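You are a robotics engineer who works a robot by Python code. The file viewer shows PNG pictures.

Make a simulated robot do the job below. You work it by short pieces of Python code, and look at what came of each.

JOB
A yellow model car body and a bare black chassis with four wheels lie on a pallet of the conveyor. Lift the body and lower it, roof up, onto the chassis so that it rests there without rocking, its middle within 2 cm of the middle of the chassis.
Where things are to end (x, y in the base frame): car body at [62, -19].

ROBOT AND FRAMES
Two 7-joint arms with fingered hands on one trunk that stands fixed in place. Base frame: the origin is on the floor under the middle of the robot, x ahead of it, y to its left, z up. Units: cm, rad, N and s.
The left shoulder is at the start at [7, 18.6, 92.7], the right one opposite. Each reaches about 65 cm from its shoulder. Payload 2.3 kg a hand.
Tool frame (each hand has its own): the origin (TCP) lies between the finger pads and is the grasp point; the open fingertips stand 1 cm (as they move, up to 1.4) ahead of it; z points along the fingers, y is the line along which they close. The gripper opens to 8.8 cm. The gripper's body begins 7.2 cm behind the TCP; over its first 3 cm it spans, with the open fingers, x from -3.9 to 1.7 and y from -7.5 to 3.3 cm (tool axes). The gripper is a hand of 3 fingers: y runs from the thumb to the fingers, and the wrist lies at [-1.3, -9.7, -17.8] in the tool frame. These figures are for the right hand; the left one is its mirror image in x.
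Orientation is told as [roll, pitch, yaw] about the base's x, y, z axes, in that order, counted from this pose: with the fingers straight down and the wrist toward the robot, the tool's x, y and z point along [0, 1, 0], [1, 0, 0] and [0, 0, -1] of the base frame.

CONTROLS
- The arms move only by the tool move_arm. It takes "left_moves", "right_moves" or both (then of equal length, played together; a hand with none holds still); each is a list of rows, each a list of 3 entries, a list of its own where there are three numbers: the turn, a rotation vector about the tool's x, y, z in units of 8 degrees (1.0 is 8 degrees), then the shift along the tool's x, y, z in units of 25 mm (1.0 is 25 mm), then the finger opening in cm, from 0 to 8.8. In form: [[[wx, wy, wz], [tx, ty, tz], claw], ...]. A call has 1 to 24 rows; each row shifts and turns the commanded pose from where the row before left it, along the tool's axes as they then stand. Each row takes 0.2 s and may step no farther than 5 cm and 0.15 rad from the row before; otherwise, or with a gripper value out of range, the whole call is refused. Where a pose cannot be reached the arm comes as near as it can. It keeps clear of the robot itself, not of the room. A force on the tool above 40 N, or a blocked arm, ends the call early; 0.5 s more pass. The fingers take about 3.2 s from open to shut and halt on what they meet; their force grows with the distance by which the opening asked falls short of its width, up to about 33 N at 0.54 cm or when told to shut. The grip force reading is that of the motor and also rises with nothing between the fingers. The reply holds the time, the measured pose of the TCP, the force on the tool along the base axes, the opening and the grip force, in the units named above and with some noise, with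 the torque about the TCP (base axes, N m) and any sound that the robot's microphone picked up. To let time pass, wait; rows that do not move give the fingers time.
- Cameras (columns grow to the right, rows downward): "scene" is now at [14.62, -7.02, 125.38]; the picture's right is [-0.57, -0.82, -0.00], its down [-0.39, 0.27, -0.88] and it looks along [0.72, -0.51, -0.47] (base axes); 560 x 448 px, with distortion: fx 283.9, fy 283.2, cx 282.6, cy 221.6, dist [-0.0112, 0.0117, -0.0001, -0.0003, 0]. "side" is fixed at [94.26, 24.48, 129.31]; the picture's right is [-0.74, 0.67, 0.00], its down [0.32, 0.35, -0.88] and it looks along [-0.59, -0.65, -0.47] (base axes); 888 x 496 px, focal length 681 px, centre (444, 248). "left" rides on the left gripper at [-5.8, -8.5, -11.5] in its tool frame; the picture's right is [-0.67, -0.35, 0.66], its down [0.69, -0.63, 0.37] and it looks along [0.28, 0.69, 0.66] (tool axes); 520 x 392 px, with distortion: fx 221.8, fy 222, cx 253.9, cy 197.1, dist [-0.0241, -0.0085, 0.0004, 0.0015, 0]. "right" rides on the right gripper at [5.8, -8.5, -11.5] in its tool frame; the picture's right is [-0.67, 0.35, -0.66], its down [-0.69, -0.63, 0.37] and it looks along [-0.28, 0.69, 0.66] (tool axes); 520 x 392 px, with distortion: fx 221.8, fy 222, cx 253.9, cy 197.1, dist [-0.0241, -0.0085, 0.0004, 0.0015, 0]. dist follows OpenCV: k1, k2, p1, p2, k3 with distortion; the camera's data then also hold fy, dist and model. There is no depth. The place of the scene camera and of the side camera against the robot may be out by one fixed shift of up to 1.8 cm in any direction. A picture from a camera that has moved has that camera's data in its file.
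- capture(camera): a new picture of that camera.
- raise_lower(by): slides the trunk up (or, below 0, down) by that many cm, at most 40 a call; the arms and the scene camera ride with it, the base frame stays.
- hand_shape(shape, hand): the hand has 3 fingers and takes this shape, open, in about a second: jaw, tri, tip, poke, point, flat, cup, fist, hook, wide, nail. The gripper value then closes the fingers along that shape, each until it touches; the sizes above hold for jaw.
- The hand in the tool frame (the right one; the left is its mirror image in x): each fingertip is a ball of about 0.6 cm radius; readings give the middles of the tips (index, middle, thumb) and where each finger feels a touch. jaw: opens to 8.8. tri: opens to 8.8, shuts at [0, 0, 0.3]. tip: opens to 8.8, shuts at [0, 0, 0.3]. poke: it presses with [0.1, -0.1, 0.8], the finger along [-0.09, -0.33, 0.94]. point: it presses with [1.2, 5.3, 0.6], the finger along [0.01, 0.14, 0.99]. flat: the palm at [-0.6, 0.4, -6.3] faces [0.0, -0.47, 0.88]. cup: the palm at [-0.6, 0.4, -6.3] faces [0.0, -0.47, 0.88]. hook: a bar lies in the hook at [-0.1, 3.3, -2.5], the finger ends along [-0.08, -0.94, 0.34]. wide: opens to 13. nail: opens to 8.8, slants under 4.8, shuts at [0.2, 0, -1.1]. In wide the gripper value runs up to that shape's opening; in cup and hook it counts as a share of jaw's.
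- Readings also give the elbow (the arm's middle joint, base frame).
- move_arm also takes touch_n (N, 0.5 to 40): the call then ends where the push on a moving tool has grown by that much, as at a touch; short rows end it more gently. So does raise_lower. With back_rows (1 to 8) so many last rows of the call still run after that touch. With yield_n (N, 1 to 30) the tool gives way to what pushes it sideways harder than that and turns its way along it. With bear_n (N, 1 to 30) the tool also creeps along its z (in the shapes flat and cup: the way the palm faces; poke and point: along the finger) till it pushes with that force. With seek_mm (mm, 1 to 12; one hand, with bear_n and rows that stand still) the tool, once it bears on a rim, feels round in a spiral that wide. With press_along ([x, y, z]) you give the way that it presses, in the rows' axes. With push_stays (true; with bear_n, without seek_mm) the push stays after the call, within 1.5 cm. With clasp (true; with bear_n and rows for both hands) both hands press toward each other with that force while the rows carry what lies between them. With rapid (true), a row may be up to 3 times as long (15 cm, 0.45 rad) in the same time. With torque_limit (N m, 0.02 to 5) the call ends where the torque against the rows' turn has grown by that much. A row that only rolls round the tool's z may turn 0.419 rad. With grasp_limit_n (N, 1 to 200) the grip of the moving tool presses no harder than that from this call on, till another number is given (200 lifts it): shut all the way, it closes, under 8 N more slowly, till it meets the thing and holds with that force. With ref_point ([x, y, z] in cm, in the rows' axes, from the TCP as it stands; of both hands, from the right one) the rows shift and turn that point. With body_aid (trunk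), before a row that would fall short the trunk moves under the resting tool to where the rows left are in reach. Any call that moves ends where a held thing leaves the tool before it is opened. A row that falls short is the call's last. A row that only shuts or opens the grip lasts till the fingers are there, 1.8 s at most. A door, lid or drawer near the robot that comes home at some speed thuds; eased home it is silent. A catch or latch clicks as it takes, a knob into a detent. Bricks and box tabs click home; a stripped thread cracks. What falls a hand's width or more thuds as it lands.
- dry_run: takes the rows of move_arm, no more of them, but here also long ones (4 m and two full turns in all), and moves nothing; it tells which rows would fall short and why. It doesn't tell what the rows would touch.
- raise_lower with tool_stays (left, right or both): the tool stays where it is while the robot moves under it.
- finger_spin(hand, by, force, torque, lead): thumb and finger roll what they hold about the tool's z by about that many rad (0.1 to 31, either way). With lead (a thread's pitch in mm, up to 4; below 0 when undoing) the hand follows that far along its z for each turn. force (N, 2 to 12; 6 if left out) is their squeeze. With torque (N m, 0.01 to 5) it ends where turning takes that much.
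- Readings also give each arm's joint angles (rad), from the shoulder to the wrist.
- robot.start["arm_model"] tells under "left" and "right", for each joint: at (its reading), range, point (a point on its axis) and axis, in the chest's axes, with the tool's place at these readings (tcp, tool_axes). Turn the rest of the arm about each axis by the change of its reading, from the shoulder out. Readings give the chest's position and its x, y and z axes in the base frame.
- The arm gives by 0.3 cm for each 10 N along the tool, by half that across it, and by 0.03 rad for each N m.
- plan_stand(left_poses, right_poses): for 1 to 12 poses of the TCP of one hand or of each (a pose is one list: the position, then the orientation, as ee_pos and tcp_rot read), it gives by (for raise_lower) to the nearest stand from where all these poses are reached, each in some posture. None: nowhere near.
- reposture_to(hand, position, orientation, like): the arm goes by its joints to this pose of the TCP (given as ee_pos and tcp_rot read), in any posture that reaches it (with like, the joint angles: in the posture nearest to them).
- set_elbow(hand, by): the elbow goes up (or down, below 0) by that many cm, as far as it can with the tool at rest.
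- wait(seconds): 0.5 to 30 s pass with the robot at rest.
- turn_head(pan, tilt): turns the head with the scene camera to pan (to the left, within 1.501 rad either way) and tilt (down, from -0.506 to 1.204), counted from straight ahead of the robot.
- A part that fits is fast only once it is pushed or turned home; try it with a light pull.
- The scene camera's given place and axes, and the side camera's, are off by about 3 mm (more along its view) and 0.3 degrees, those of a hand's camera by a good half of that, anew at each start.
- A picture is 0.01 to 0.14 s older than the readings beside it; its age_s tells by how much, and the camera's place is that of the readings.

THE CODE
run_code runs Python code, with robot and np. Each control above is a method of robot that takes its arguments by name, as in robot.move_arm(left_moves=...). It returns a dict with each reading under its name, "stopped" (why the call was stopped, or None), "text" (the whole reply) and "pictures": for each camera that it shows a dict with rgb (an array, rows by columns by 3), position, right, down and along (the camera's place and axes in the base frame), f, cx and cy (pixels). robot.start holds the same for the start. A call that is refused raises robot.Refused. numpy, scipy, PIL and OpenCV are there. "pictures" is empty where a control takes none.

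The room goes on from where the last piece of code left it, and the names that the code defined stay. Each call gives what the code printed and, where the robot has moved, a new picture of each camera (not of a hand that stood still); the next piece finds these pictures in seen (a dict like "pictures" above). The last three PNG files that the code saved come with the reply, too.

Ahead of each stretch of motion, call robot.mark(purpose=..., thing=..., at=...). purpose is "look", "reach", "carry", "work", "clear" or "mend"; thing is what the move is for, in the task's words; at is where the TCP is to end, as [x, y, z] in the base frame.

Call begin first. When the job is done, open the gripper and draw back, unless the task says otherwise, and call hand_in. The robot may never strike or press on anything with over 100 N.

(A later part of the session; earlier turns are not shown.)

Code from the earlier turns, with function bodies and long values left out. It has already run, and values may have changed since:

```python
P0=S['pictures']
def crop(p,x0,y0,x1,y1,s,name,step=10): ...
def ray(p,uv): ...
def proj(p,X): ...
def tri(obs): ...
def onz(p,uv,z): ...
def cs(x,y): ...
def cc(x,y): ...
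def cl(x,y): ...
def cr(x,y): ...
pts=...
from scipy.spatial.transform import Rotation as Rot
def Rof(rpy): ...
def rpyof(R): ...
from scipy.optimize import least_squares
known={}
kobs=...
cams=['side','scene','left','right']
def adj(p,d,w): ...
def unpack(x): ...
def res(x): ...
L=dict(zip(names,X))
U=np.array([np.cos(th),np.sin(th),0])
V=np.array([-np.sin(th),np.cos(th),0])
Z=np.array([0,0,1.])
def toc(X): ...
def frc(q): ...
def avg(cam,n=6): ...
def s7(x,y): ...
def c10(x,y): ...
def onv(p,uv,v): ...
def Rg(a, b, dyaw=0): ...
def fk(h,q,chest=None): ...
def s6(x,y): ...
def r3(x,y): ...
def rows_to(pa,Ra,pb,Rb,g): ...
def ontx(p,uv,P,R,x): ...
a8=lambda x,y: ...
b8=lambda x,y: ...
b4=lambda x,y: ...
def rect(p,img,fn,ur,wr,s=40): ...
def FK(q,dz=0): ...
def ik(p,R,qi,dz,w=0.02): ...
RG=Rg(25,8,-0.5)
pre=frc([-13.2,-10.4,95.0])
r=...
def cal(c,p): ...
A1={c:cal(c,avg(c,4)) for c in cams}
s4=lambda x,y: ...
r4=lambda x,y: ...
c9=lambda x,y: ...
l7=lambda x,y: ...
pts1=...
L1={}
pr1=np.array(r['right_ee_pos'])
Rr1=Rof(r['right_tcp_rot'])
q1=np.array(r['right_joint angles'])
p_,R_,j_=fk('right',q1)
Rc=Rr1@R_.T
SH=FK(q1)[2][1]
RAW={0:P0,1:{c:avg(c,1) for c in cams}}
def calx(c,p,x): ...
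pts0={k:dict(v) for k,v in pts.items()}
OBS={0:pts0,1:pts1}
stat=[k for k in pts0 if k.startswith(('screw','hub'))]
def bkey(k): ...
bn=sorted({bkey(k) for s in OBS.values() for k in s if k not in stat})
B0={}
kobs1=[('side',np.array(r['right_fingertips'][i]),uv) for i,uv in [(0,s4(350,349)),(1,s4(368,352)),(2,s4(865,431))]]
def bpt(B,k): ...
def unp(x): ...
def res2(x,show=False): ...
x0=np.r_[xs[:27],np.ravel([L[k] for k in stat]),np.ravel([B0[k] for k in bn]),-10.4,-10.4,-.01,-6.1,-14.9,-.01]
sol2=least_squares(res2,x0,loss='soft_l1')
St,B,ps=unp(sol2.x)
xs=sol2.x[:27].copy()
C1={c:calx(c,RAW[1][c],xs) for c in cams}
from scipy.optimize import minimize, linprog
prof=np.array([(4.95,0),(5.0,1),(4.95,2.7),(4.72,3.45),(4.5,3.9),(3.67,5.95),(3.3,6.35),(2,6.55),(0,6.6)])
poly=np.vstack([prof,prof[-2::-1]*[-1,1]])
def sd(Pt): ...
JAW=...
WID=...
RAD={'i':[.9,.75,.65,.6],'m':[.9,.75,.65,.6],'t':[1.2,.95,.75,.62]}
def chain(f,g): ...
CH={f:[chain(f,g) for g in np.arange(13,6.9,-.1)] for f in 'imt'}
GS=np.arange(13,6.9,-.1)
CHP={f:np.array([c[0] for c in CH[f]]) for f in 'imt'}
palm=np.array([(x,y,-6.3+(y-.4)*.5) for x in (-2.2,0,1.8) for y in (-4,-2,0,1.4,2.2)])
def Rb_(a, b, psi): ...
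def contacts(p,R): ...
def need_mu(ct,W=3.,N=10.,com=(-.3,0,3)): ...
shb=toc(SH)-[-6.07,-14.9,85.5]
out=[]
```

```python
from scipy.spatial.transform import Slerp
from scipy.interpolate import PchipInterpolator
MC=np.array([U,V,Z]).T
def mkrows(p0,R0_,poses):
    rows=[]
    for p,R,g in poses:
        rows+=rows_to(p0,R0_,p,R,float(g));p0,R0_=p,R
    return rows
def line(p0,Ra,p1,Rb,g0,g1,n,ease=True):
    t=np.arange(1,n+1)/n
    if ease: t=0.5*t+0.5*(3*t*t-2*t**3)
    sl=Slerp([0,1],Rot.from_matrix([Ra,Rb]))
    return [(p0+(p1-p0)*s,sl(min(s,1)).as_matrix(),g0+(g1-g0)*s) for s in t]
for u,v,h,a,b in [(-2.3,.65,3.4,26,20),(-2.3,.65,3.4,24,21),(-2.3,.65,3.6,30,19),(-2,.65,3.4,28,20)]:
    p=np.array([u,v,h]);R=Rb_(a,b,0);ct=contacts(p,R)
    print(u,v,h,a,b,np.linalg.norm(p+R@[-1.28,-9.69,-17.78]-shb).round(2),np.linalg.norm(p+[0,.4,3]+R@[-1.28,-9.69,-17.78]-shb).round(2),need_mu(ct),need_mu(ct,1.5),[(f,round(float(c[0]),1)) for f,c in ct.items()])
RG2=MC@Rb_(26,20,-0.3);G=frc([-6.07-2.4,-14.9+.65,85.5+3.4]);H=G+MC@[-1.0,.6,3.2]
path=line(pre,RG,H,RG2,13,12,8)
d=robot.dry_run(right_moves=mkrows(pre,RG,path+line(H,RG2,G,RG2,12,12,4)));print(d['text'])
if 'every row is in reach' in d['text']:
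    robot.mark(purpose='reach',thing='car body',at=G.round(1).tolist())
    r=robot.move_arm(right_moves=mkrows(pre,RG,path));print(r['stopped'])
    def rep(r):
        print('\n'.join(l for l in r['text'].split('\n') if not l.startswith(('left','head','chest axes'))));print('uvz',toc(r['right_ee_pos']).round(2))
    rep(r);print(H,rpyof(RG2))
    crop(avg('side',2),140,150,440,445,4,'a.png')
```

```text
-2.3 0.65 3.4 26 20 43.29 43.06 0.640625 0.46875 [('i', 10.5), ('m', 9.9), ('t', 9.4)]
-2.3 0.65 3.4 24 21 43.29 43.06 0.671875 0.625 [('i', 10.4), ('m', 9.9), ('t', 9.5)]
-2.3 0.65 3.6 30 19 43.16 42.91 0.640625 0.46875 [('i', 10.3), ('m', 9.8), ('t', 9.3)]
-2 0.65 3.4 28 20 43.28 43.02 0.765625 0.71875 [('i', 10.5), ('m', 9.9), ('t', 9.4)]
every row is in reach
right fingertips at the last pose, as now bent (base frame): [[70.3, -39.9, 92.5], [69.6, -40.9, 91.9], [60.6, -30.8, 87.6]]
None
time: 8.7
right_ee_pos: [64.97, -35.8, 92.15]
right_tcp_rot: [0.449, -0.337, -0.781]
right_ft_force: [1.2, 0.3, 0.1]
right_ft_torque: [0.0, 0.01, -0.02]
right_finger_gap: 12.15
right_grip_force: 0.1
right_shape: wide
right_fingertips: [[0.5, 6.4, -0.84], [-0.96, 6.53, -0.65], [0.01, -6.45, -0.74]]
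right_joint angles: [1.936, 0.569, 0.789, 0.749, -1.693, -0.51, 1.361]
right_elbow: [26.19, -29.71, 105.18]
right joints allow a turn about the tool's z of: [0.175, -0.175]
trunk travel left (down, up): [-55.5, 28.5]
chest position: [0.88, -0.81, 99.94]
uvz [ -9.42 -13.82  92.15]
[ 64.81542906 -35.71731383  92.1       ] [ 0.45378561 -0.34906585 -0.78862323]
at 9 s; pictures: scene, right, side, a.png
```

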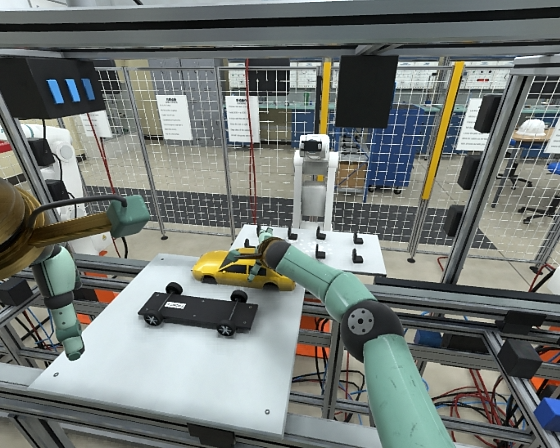

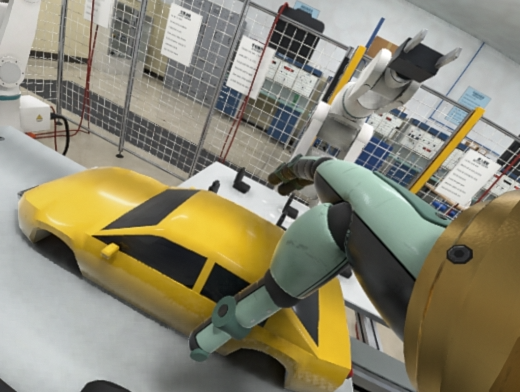

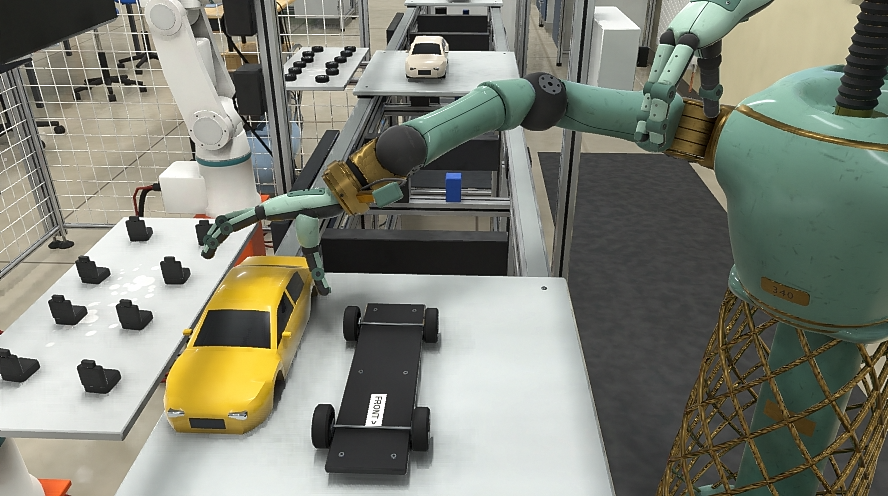

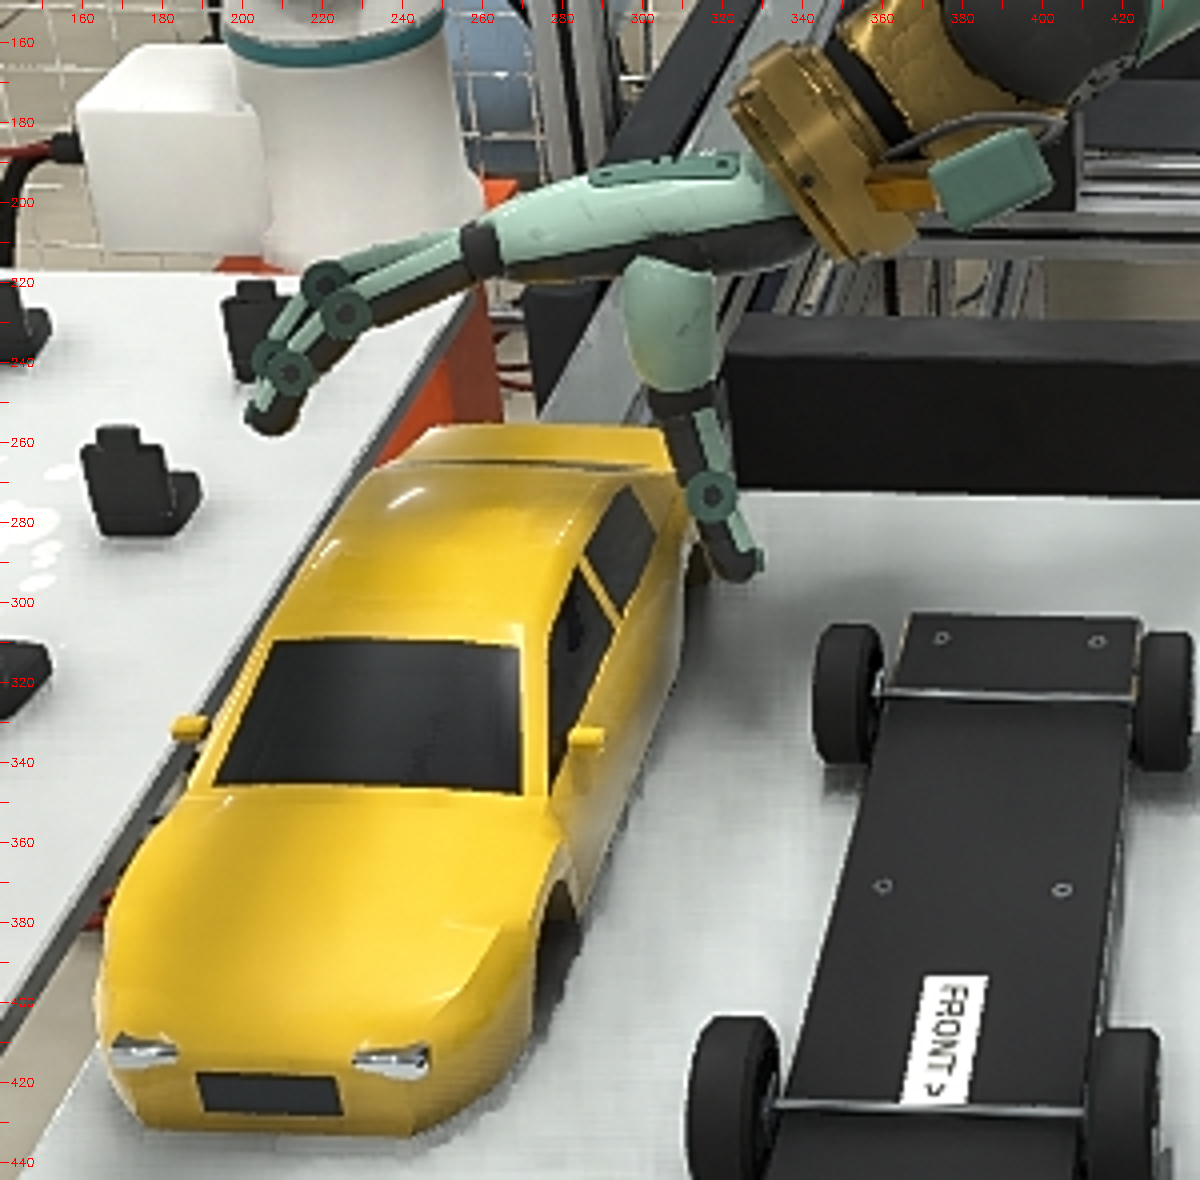

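```python
G=frc([-8.5,-14.2,88.85])
robot.mark(purpose='reach',thing='car body',at=G.round(1).tolist())
r=robot.move_arm(right_moves=mkrows(H,RG2,line(H,RG2,G,RG2,12,11.5,6)),touch_n=5);print(r['stopped']);rep(r)
if not r['stopped']:
    F0=np.array(r['right_ft_force']);T0=np.array(r['right_ft_torque'])
    z3=[0,0,0]
    r=robot.move_arm(right_moves=[[z3,z3,0],[z3,z3,0],[z3,z3,0]],grasp_limit_n=18);print(r['stopped']);rep(r)
crop(avg('side',2),140,150,440,445,4,'a.png')
crop(avg('right',2),0,130,380,392,3,'b.png')
```

```text
None
time: 10.8
right_ee_pos: [65.99, -35.55, 88.87]
right_tcp_rot: [0.451, -0.334, -0.782]
right_ft_force: [0.9, 1.2, 0.2]
right_ft_torque: [0.0, -0.01, 0.0]
right_finger_gap: 11.52
right_grip_force: 0.2
right_shape: wide
right_fingertips: [[0.48, 6.27, -0.6], [-0.89, 6.37, -0.5], [0.01, -6.45, -0.74]]
right_joint angles: [1.791, 0.497, 0.815, 0.576, -1.618, -0.449, 1.293]
right_elbow: [27.7, -28.13, 102.75]
right joints allow a turn about the tool's z of: [0.0, -0.175]
trunk travel left (down, up): [-55.5, 28.5]
chest position: [0.88, -0.81, 99.94]
uvz [ -8.52 -14.36  88.87]
None
time: 12.8
right_ee_pos: [65.94, -35.55, 88.94]
right_tcp_rot: [0.451, -0.336, -0.78]
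right_ft_force: [-0.1, 0.5, 1.6]
right_mean force: [-0.07, -0.31, 1.02]
right_ft_torque: [0.04, 0.06, 0.04]
right_finger_gap: 9.51
right_grip_force: 18.3
right_shape: wide
right_fingertips: [[0.56, 5.1, -0.05], [-0.92, 5.26, 0.25], [0.03, -5.08, 0.04]]
right_touch: [[0.45, 4.54, -1.39], [-0.87, 4.79, 0.3], [-0.05, -4.79, 0.12]]
right_joint angles: [1.791, 0.497, 0.817, 0.576, -1.616, -0.449, 1.29]
right_elbow: [27.7, -28.13, 102.75]
right joints allow a turn about the tool's z of: [0.0, -0.175]
trunk travel left (down, up): [-55.5, 28.5]
chest position: [0.82, -0.79, 99.94]
uvz [ -8.56 -14.33  88.94]
at 13 s; pictures: scene, right, side, a.png, b.png
```

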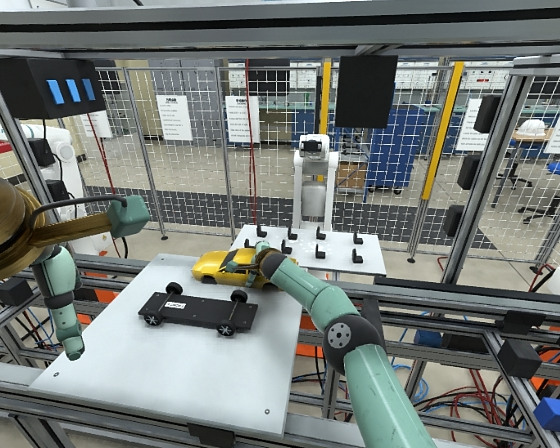

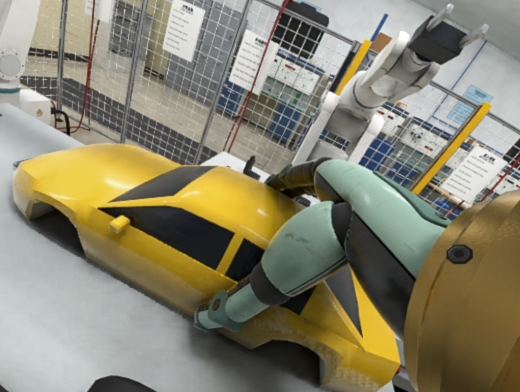

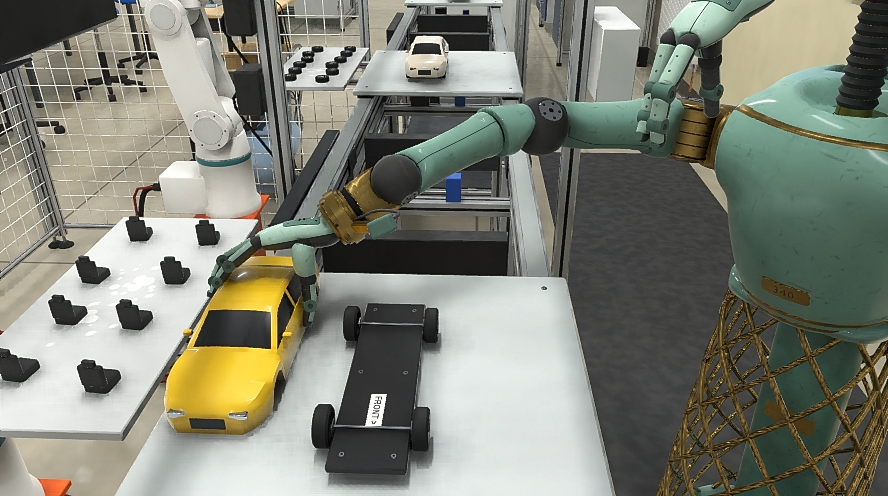

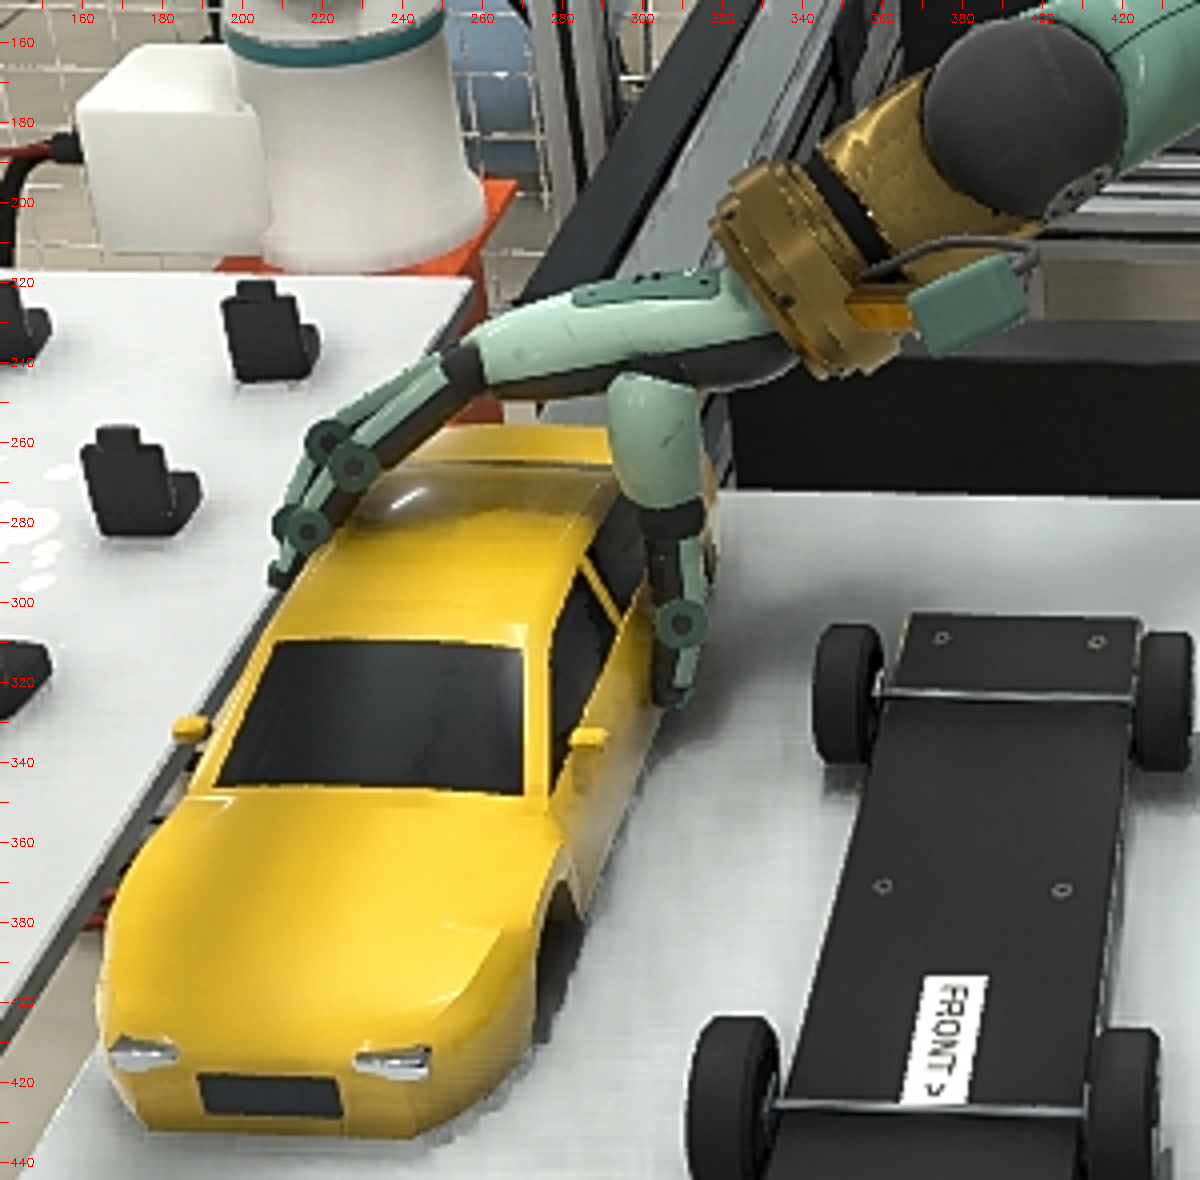

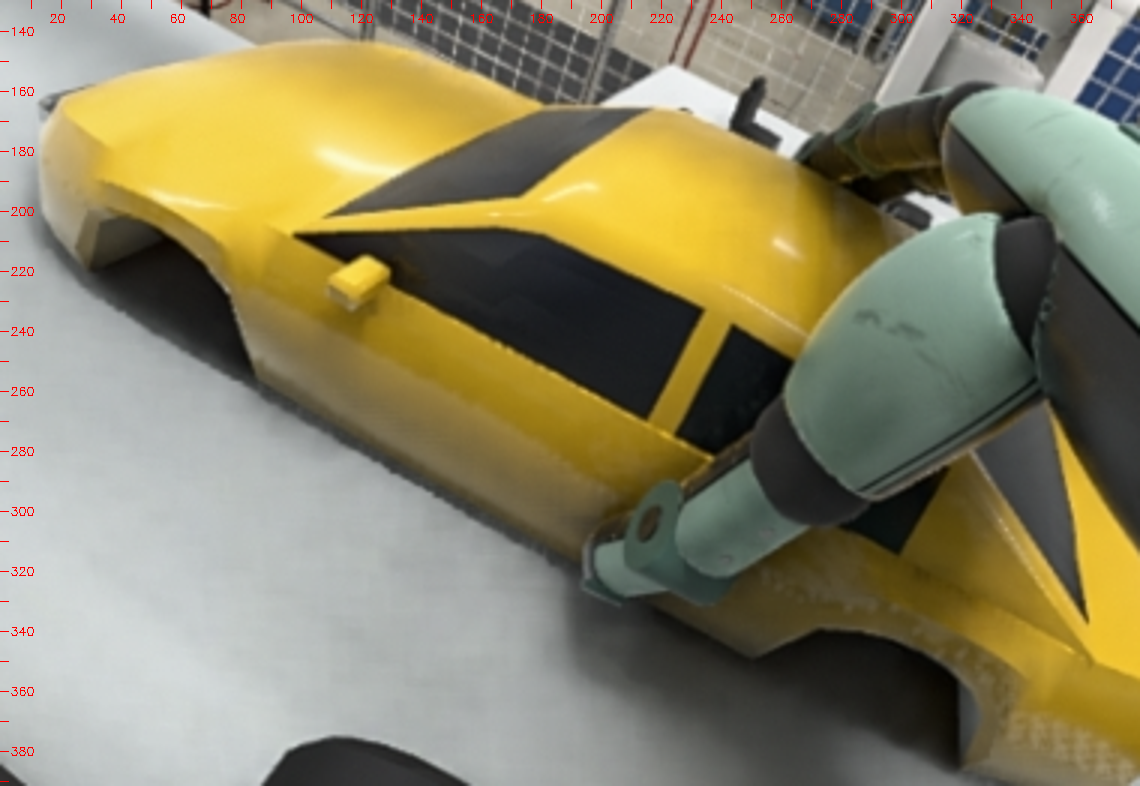

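```python
ref_right=avg('right',4);ref_side=avg('side',4);r_grasp=r
K1=G+MC@[0,0.7,2.0]
robot.mark(purpose='carry',thing='car body',at=frc([-2.45,0.6,90.7]).round(1).tolist())
r=robot.move_arm(right_moves=mkrows(G,RG2,line(G,RG2,K1,RG2,0,0,5)));print(r['stopped']);rep(r)
crop(avg('side',2),140,150,440,445,4,'a.png')
crop(avg('right',2),0,130,380,392,3,'b.png')
crop(avg('left',2),330,0,520,120,7,'c.png')
```

```text
None
time: 14.7
right_ee_pos: [65.28, -35.04, 90.74]
right_tcp_rot: [0.449, -0.336, -0.781]
right_ft_force: [-1.2, 0.0, -0.9]
right_ft_torque: [-0.04, 0.06, -0.04]
right_finger_gap: 8.61
right_grip_force: 17.8
right_shape: wide
right_fingertips: [[0.48, 5.16, -0.02], [-0.82, 5.27, 0.2], [-0.05, -4.88, 0.06]]
right_touch: [[0.55, 4.72, -1.32], [-0.87, 5.0, 0.26], [-0.1, -4.46, 0.04]]
right_joint angles: [1.899, 0.531, 0.756, 0.717, -1.684, -0.485, 1.401]
right_elbow: [27.07, -28.81, 104.71]
right joints allow a turn about the tool's z of: [0.175, -0.175]
trunk travel left (down, up): [-55.5, 28.5]
chest position: [1.0, -0.78, 99.97]
uvz [ -8.66 -13.5   90.74]
at 15 s; pictures: scene, right, side, a.png, b.png, c.png
```

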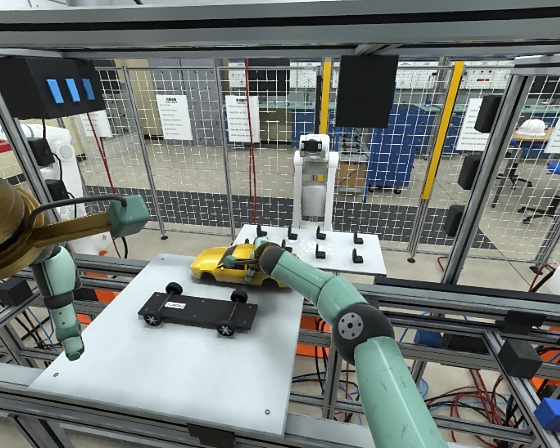

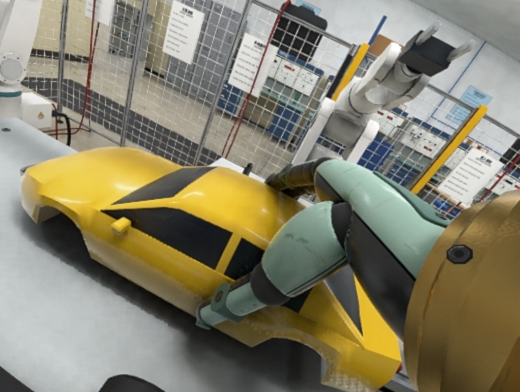

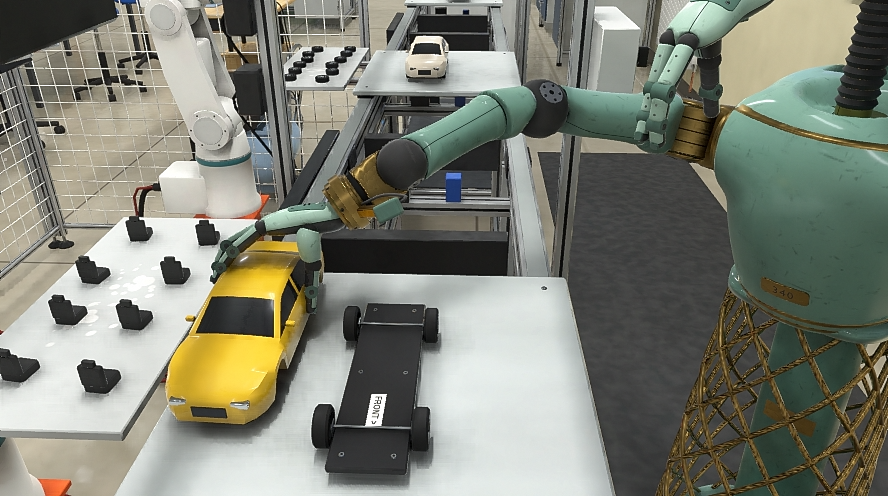

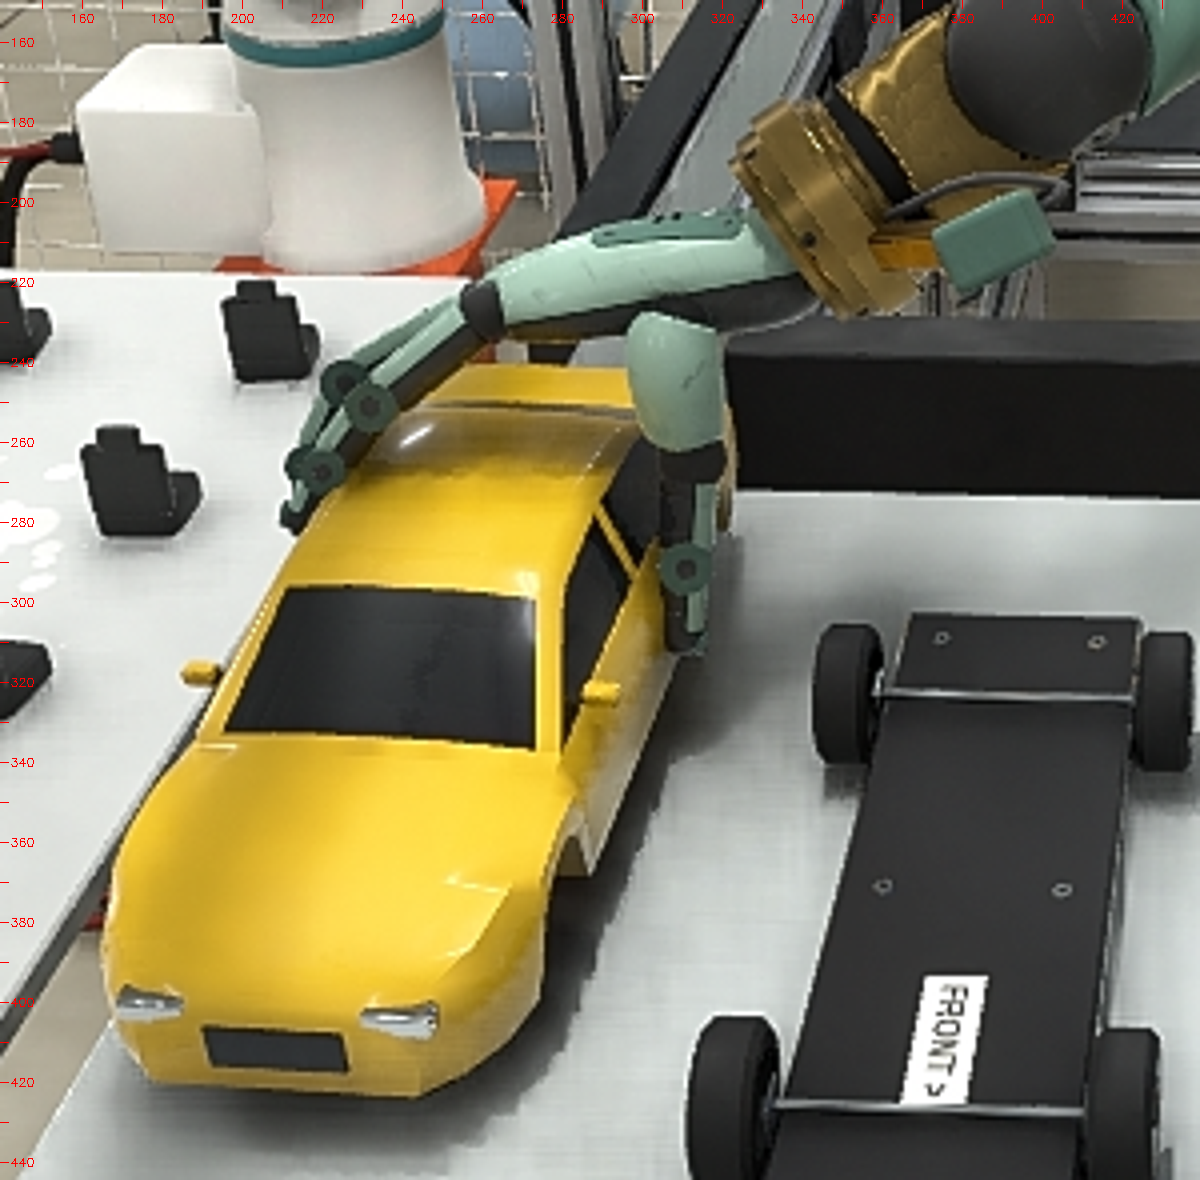

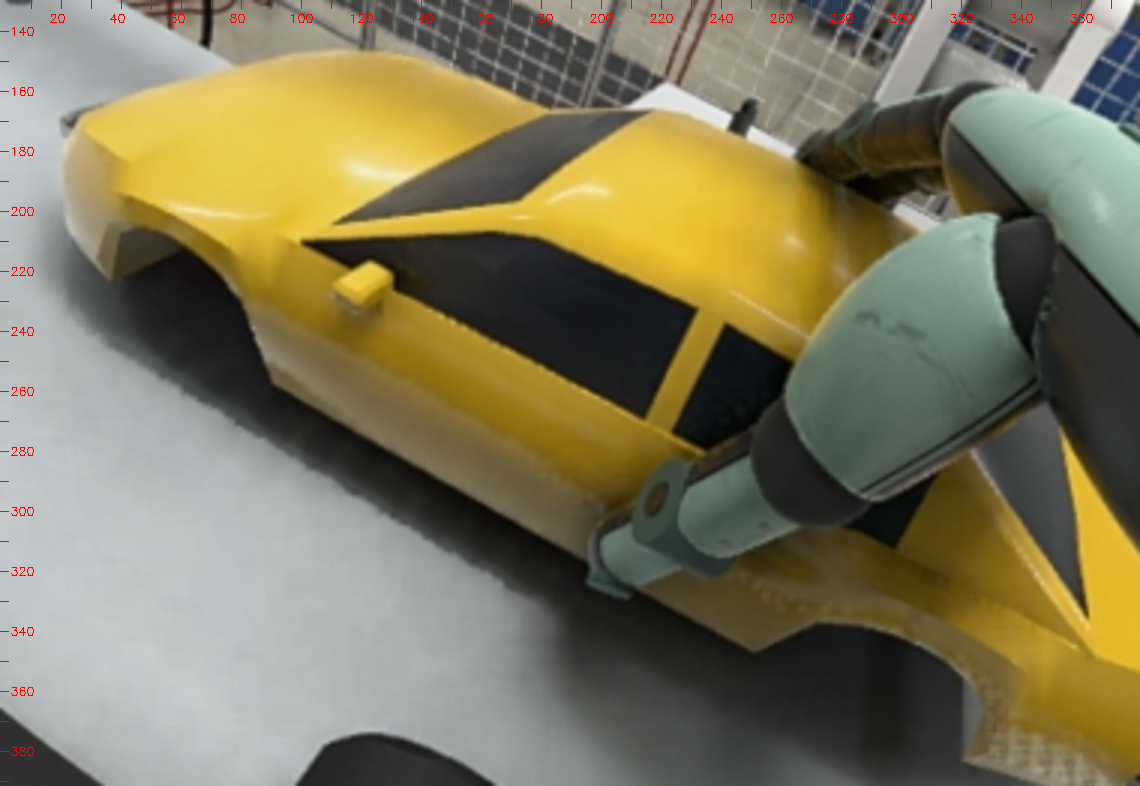

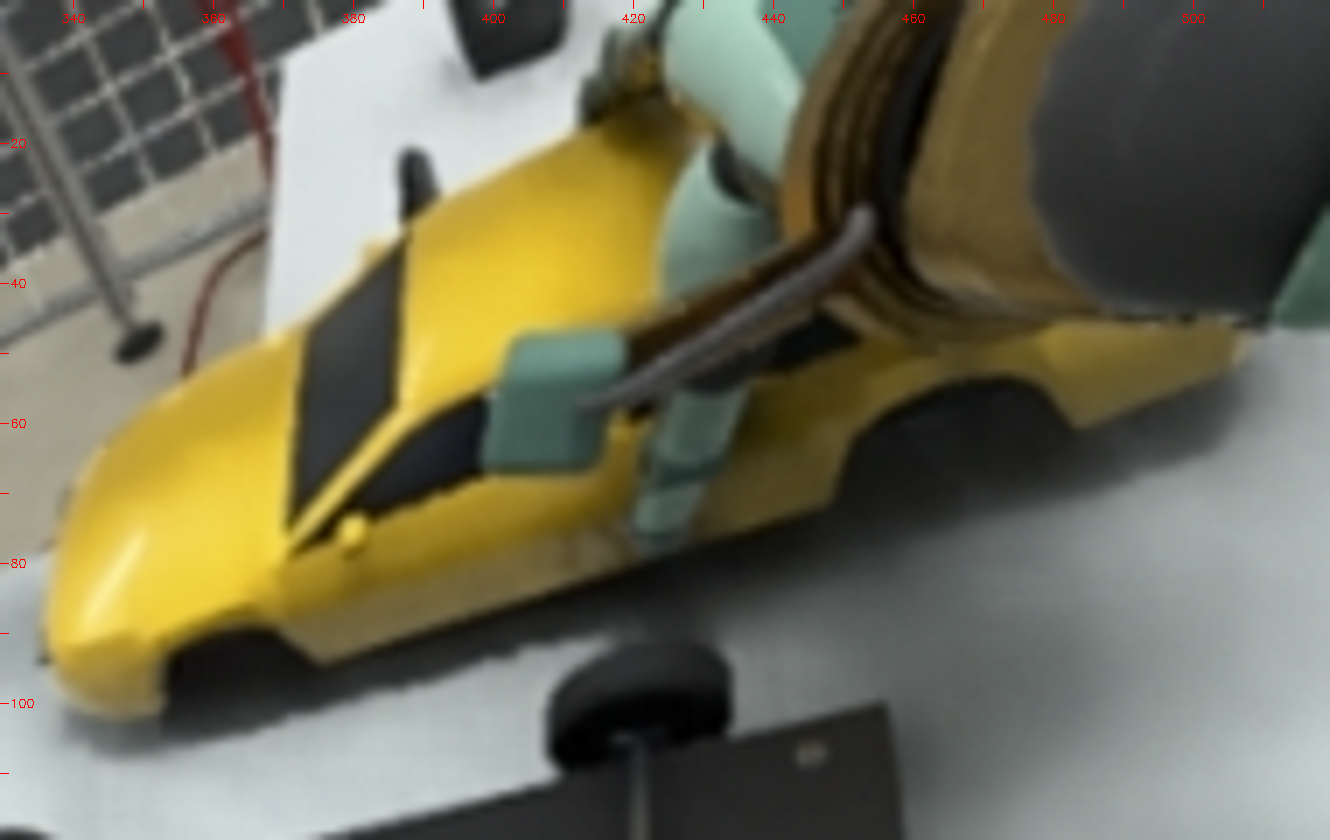

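```python
def fitpose(obs,x0):
    def f(x):
        R=Rot.from_rotvec(x[3:]).as_matrix()
        return np.concatenate([(proj(p,frc(np.array([bpt(B,k) for k in o])@R.T+x[:3]))-np.array(list(o.values()))).ravel() for p,o in obs])
    s=least_squares(f,x0,loss='soft_l1',f_scale=.7);print('pose',s.x[:3].round(2),'deg',np.degrees(s.x[3:]).round(2),'rms',np.sqrt((s.fun**2).mean()).round(2));return s.x
def cap(c,n=2): return calx(c,avg(c,n),xs)
s4b=lambda x,y:(140+x/4-.5,150+y/4-.5)
r3b=lambda x,y:(x/3-.5,130+y/3-.5)
og_r={'ws top L':r3b(521,196),'ws top R':r3b(654,109),'ws bot L':r3b(324,217),'sw1 tip':r3b(291,234),'sw1 top rear':r3b(705,310),'sw1 bot rear':r3b(647,420),'sw2 top front':r3b(732,324),'sw2 bot front':r3b(674,435),'sw2 bot rear':r3b(899,555),'fa f':r3b(90,270),'fa r':r3b(258,378),'ra f':r3b(755,657),'ra r':r3b(962,766),'rw bot L':r3b(1089,626)}
og_s={'ws top L':s4b(520,648),'ws top R':s4b(274,640),'ws bot L':s4b(524,794),'ws bot R':s4b(213,786),'mirror L':s4b(588,739),'mirror R':s4b(190,727),'grill top L':s4b(339,1077),'grill top R':s4b(198,1072),'nose L':s4b(414,1137),'nose R':s4b(146,1128)}
xg=fitpose([(calx('right',ref_right,xs),og_r),(calx('side',ref_side,xs),og_s)],np.r_[-6,-14.9,85.5,0,0,0])
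ol_r={'ws top L':r3b(520,202),'ws top R':r3b(652,111),'ws bot L':r3b(331,223),'sw1 tip':r3b(298,242),'sw1 top rear':r3b(698,308),'sw1 bot rear':r3b(644,418),'sw2 top front':r3b(725,322),'sw2 bot front':r3b(671,433),'sw2 bot rear':r3b(895,549),'fa f':r3b(110,280),'fa r':r3b(272,382),'ra f':r3b(755,652),'ra r':r3b(963,760),'rw bot L':r3b(1089,623)}
ol_s={'ws top L':s4b(534,598),'ws top R':s4b(287,586),'ws bot L':s4b(535,749),'ws bot R':s4b(222,732),'mirror L':s4b(600,693),'mirror R':s4b(199,672),'grill top L':s4b(345,1033),'grill top R':s4b(202,1025),'nose L':s4b(420,1097),'nose R':s4b(149,1081),'fa r':s4b(591,876)}
ol_l={'fa r':l7(326,665),'ra f':l7(834,503),'ra r':l7(1078,431),'fa f':l7(163,714),'ws bot L':l7(288,538),'ws top L':l7(396,404),'mirror L':l7(354,530)}
cr_,cs_,cl_=cap('right'),cap('side'),cap('left')
xl=fitpose([(cr_,ol_r),(cs_,ol_s),(cl_,ol_l)],xg)
fitpose([(cr_,ol_r)],xg);fitpose([(cs_,ol_s),(cl_,ol_l)],xg)
pm=np.array(r['right_ee_pos']);Rm=Rof(r['right_tcp_rot'])
def target(xb,pc,Rc_,goal):
    Rbw=MC@Rot.from_rotvec(xb[3:]).as_matrix();D=MC@Rbw.T
    return frc(goal)+D@(pc-frc(xb[:3])),D@Rc_
K3,RK=target(xl,K1,RG2,[0.03,0.05,90.6]);print(toc(K3),rpyof(RK))
def spline(ps,n):
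    ps=np.array(ps);d=np.r_[0,np.cumsum(np.linalg.norm(np.diff(ps,axis=0),axis=1))];t=np.arange(1,n+1)/n;t=0.3*t+0.7*(3*t*t-2*t**3)
    return PchipInterpolator(d/d[-1],ps)(t),t
k1,k3=toc(K1),toc(K3)
pp,tt=spline([k1,k1+[0.1,1.0,2.6],k1+[0.7,3.2,4.3],k1+[3.2,8.5,4.7],k3+[-.3,-.9,.6],k3],18)
sl=Slerp([0,1],Rot.from_matrix([RG2,RK]))
carry=[(frc(p),sl(min(1,t*2)).as_matrix(),0) for p,t in zip(pp,tt)]
print(pp.round(1))
print(robot.dry_run(right_moves=mkrows(K1,RG2,carry+line(K3,RK,K3-[0,0,3.5],RK,0,0,4)))['text'])
crop(cr_,0,130,380,392,3,'b.png')
```

```text
pose [ -5.89 -14.81  85.5 ] deg [-0.46 -0.39 -0.34] rms 0.89
pose [ -6.04 -14.28  87.17] deg [-1.17  1.39 -1.38] rms 0.88
pose [ -6.02 -14.28  87.15] deg [-1.22  1.41 -1.45] rms 0.99
pose [ -6.18 -14.35  87.16] deg [-0.84  1.81 -1.29] rms 0.44
[-2.53785472  0.69719292 94.23667122] [ 0.4795024  -0.32868203 -0.77311789]
[[ -8.5 -13.4  91.3]
 [ -8.5 -13.2  91.9]
 [ -8.5 -12.9  92.7]
 [ -8.4 -12.5  93.5]
 [ -8.2 -11.8  94.3]
 [ -7.9 -10.8  95. ]
 [ -7.6  -9.7  95.2]
 [ -7.1  -8.5  95.4]
 [ -6.5  -7.3  95.5]
 [ -5.8  -6.   95.5]
 [ -5.2  -4.8  95.5]
 [ -4.6  -3.7  95.5]
 [ -4.   -2.6  95.4]
 [ -3.5  -1.6  95.2]
 [ -3.1  -0.8  95. ]
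 [ -2.8  -0.1  94.8]
 [ -2.6   0.4  94.5]
 [ -2.5   0.7  94.2]]
every row is in reach
right fingertips at the last pose, as now bent (base frame): [[63.3, -23.8, 92.6], [62.8, -24.8, 91.9], [56.3, -17.4, 89.1]]
at 15 s; pictures: scene, side, b.png
```

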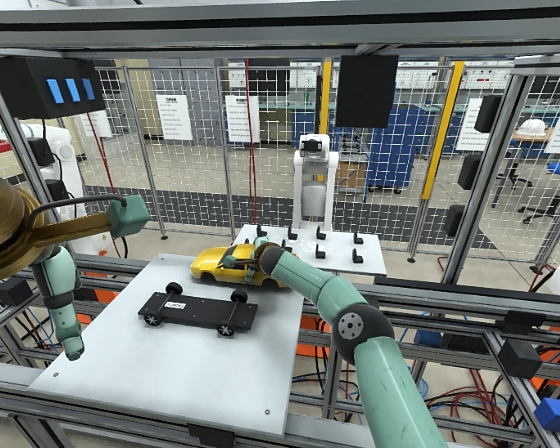

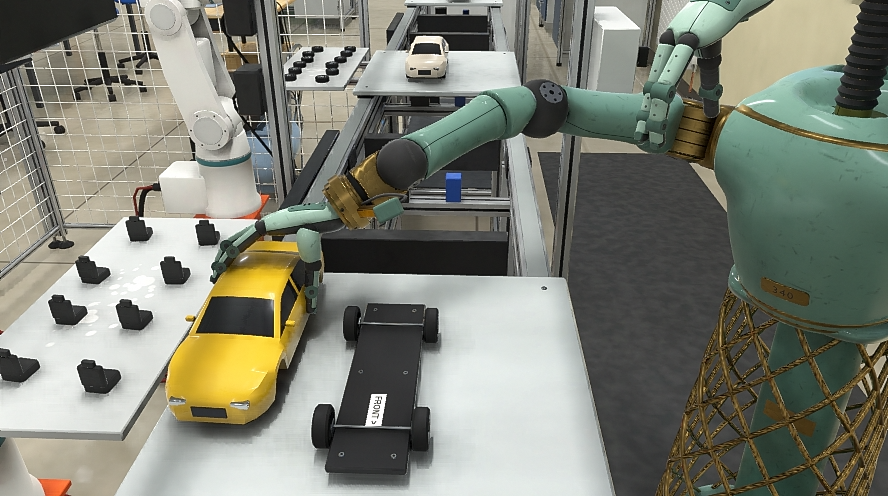

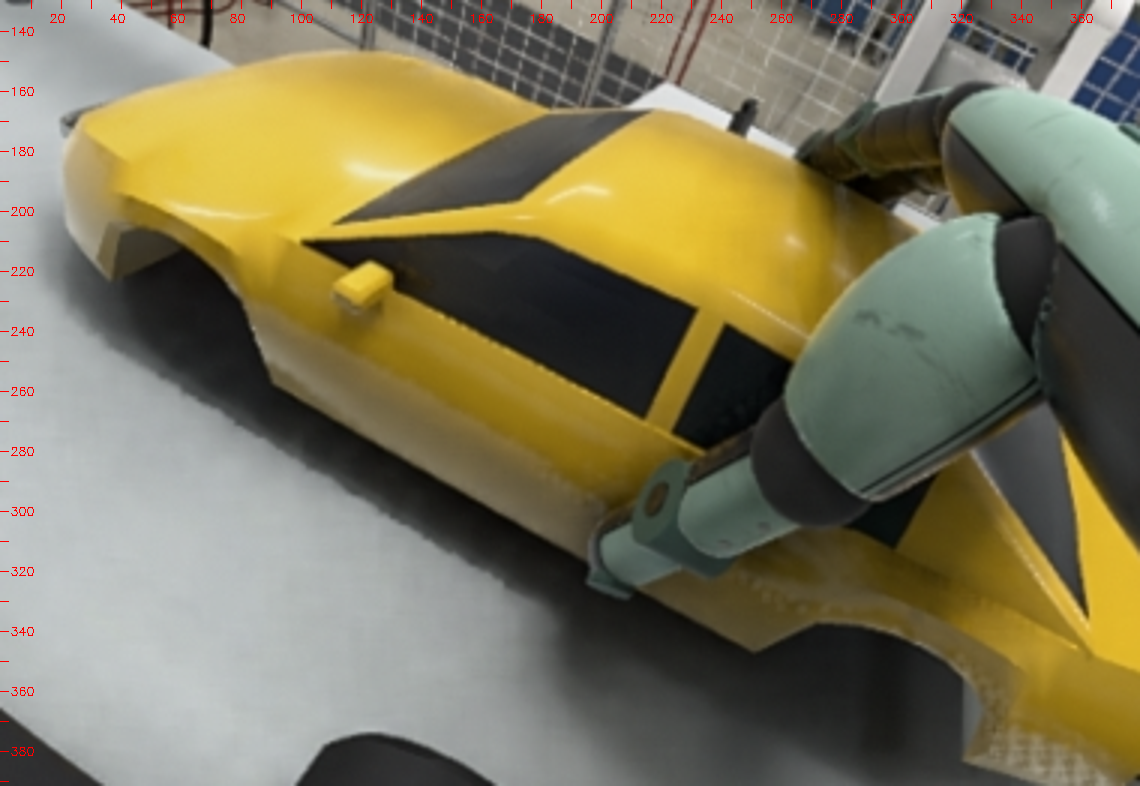

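```python
robot.mark(purpose='carry',thing='car body',at=(K3-[0,0,3.3]).round(1).tolist())
r=robot.move_arm(right_moves=mkrows(K1,RG2,carry));print(r['stopped']);rep(r)
cr_,cs_,cl_,cc_=cap('right',3),cap('side',3),cap('left',3),cap('scene',3)
crop(cs_,290,230,500,490,5,'a.png')
crop(cr_,0,130,380,392,3,'b.png')
crop(cl_,290,60,480,180,7,'c.png')
```

```text
None
time: 19.2
right_ee_pos: [59.56, -20.82, 94.23]
right_tcp_rot: [0.477, -0.328, -0.772]
right_ft_force: [-0.1, 0.0, -1.9]
right_ft_torque: [0.0, 0.02, -0.02]
right_finger_gap: 8.57
right_grip_force: 17.8
right_shape: wide
right_fingertips: [[0.48, 5.16, -0.02], [-0.84, 5.24, 0.33], [-0.03, -5.01, 0.01]]
right_touch: [[0.47, 4.59, -1.24], [-0.92, 4.96, 0.24], [-0.1, -4.59, -0.1]]
right_joint angles: [2.234, 0.473, 0.756, 1.484, -2.117, -0.915, 2.15]
right_elbow: [24.79, -27.18, 111.41]
right joints allow a turn about the tool's z of: [0.873, -1.745]
trunk travel left (down, up): [-55.5, 28.5]
chest position: [0.93, -0.66, 100.1]
uvz [-2.62  0.59 94.23]
at 19 s; pictures: scene, right, side, a.png, b.png, c.png
```

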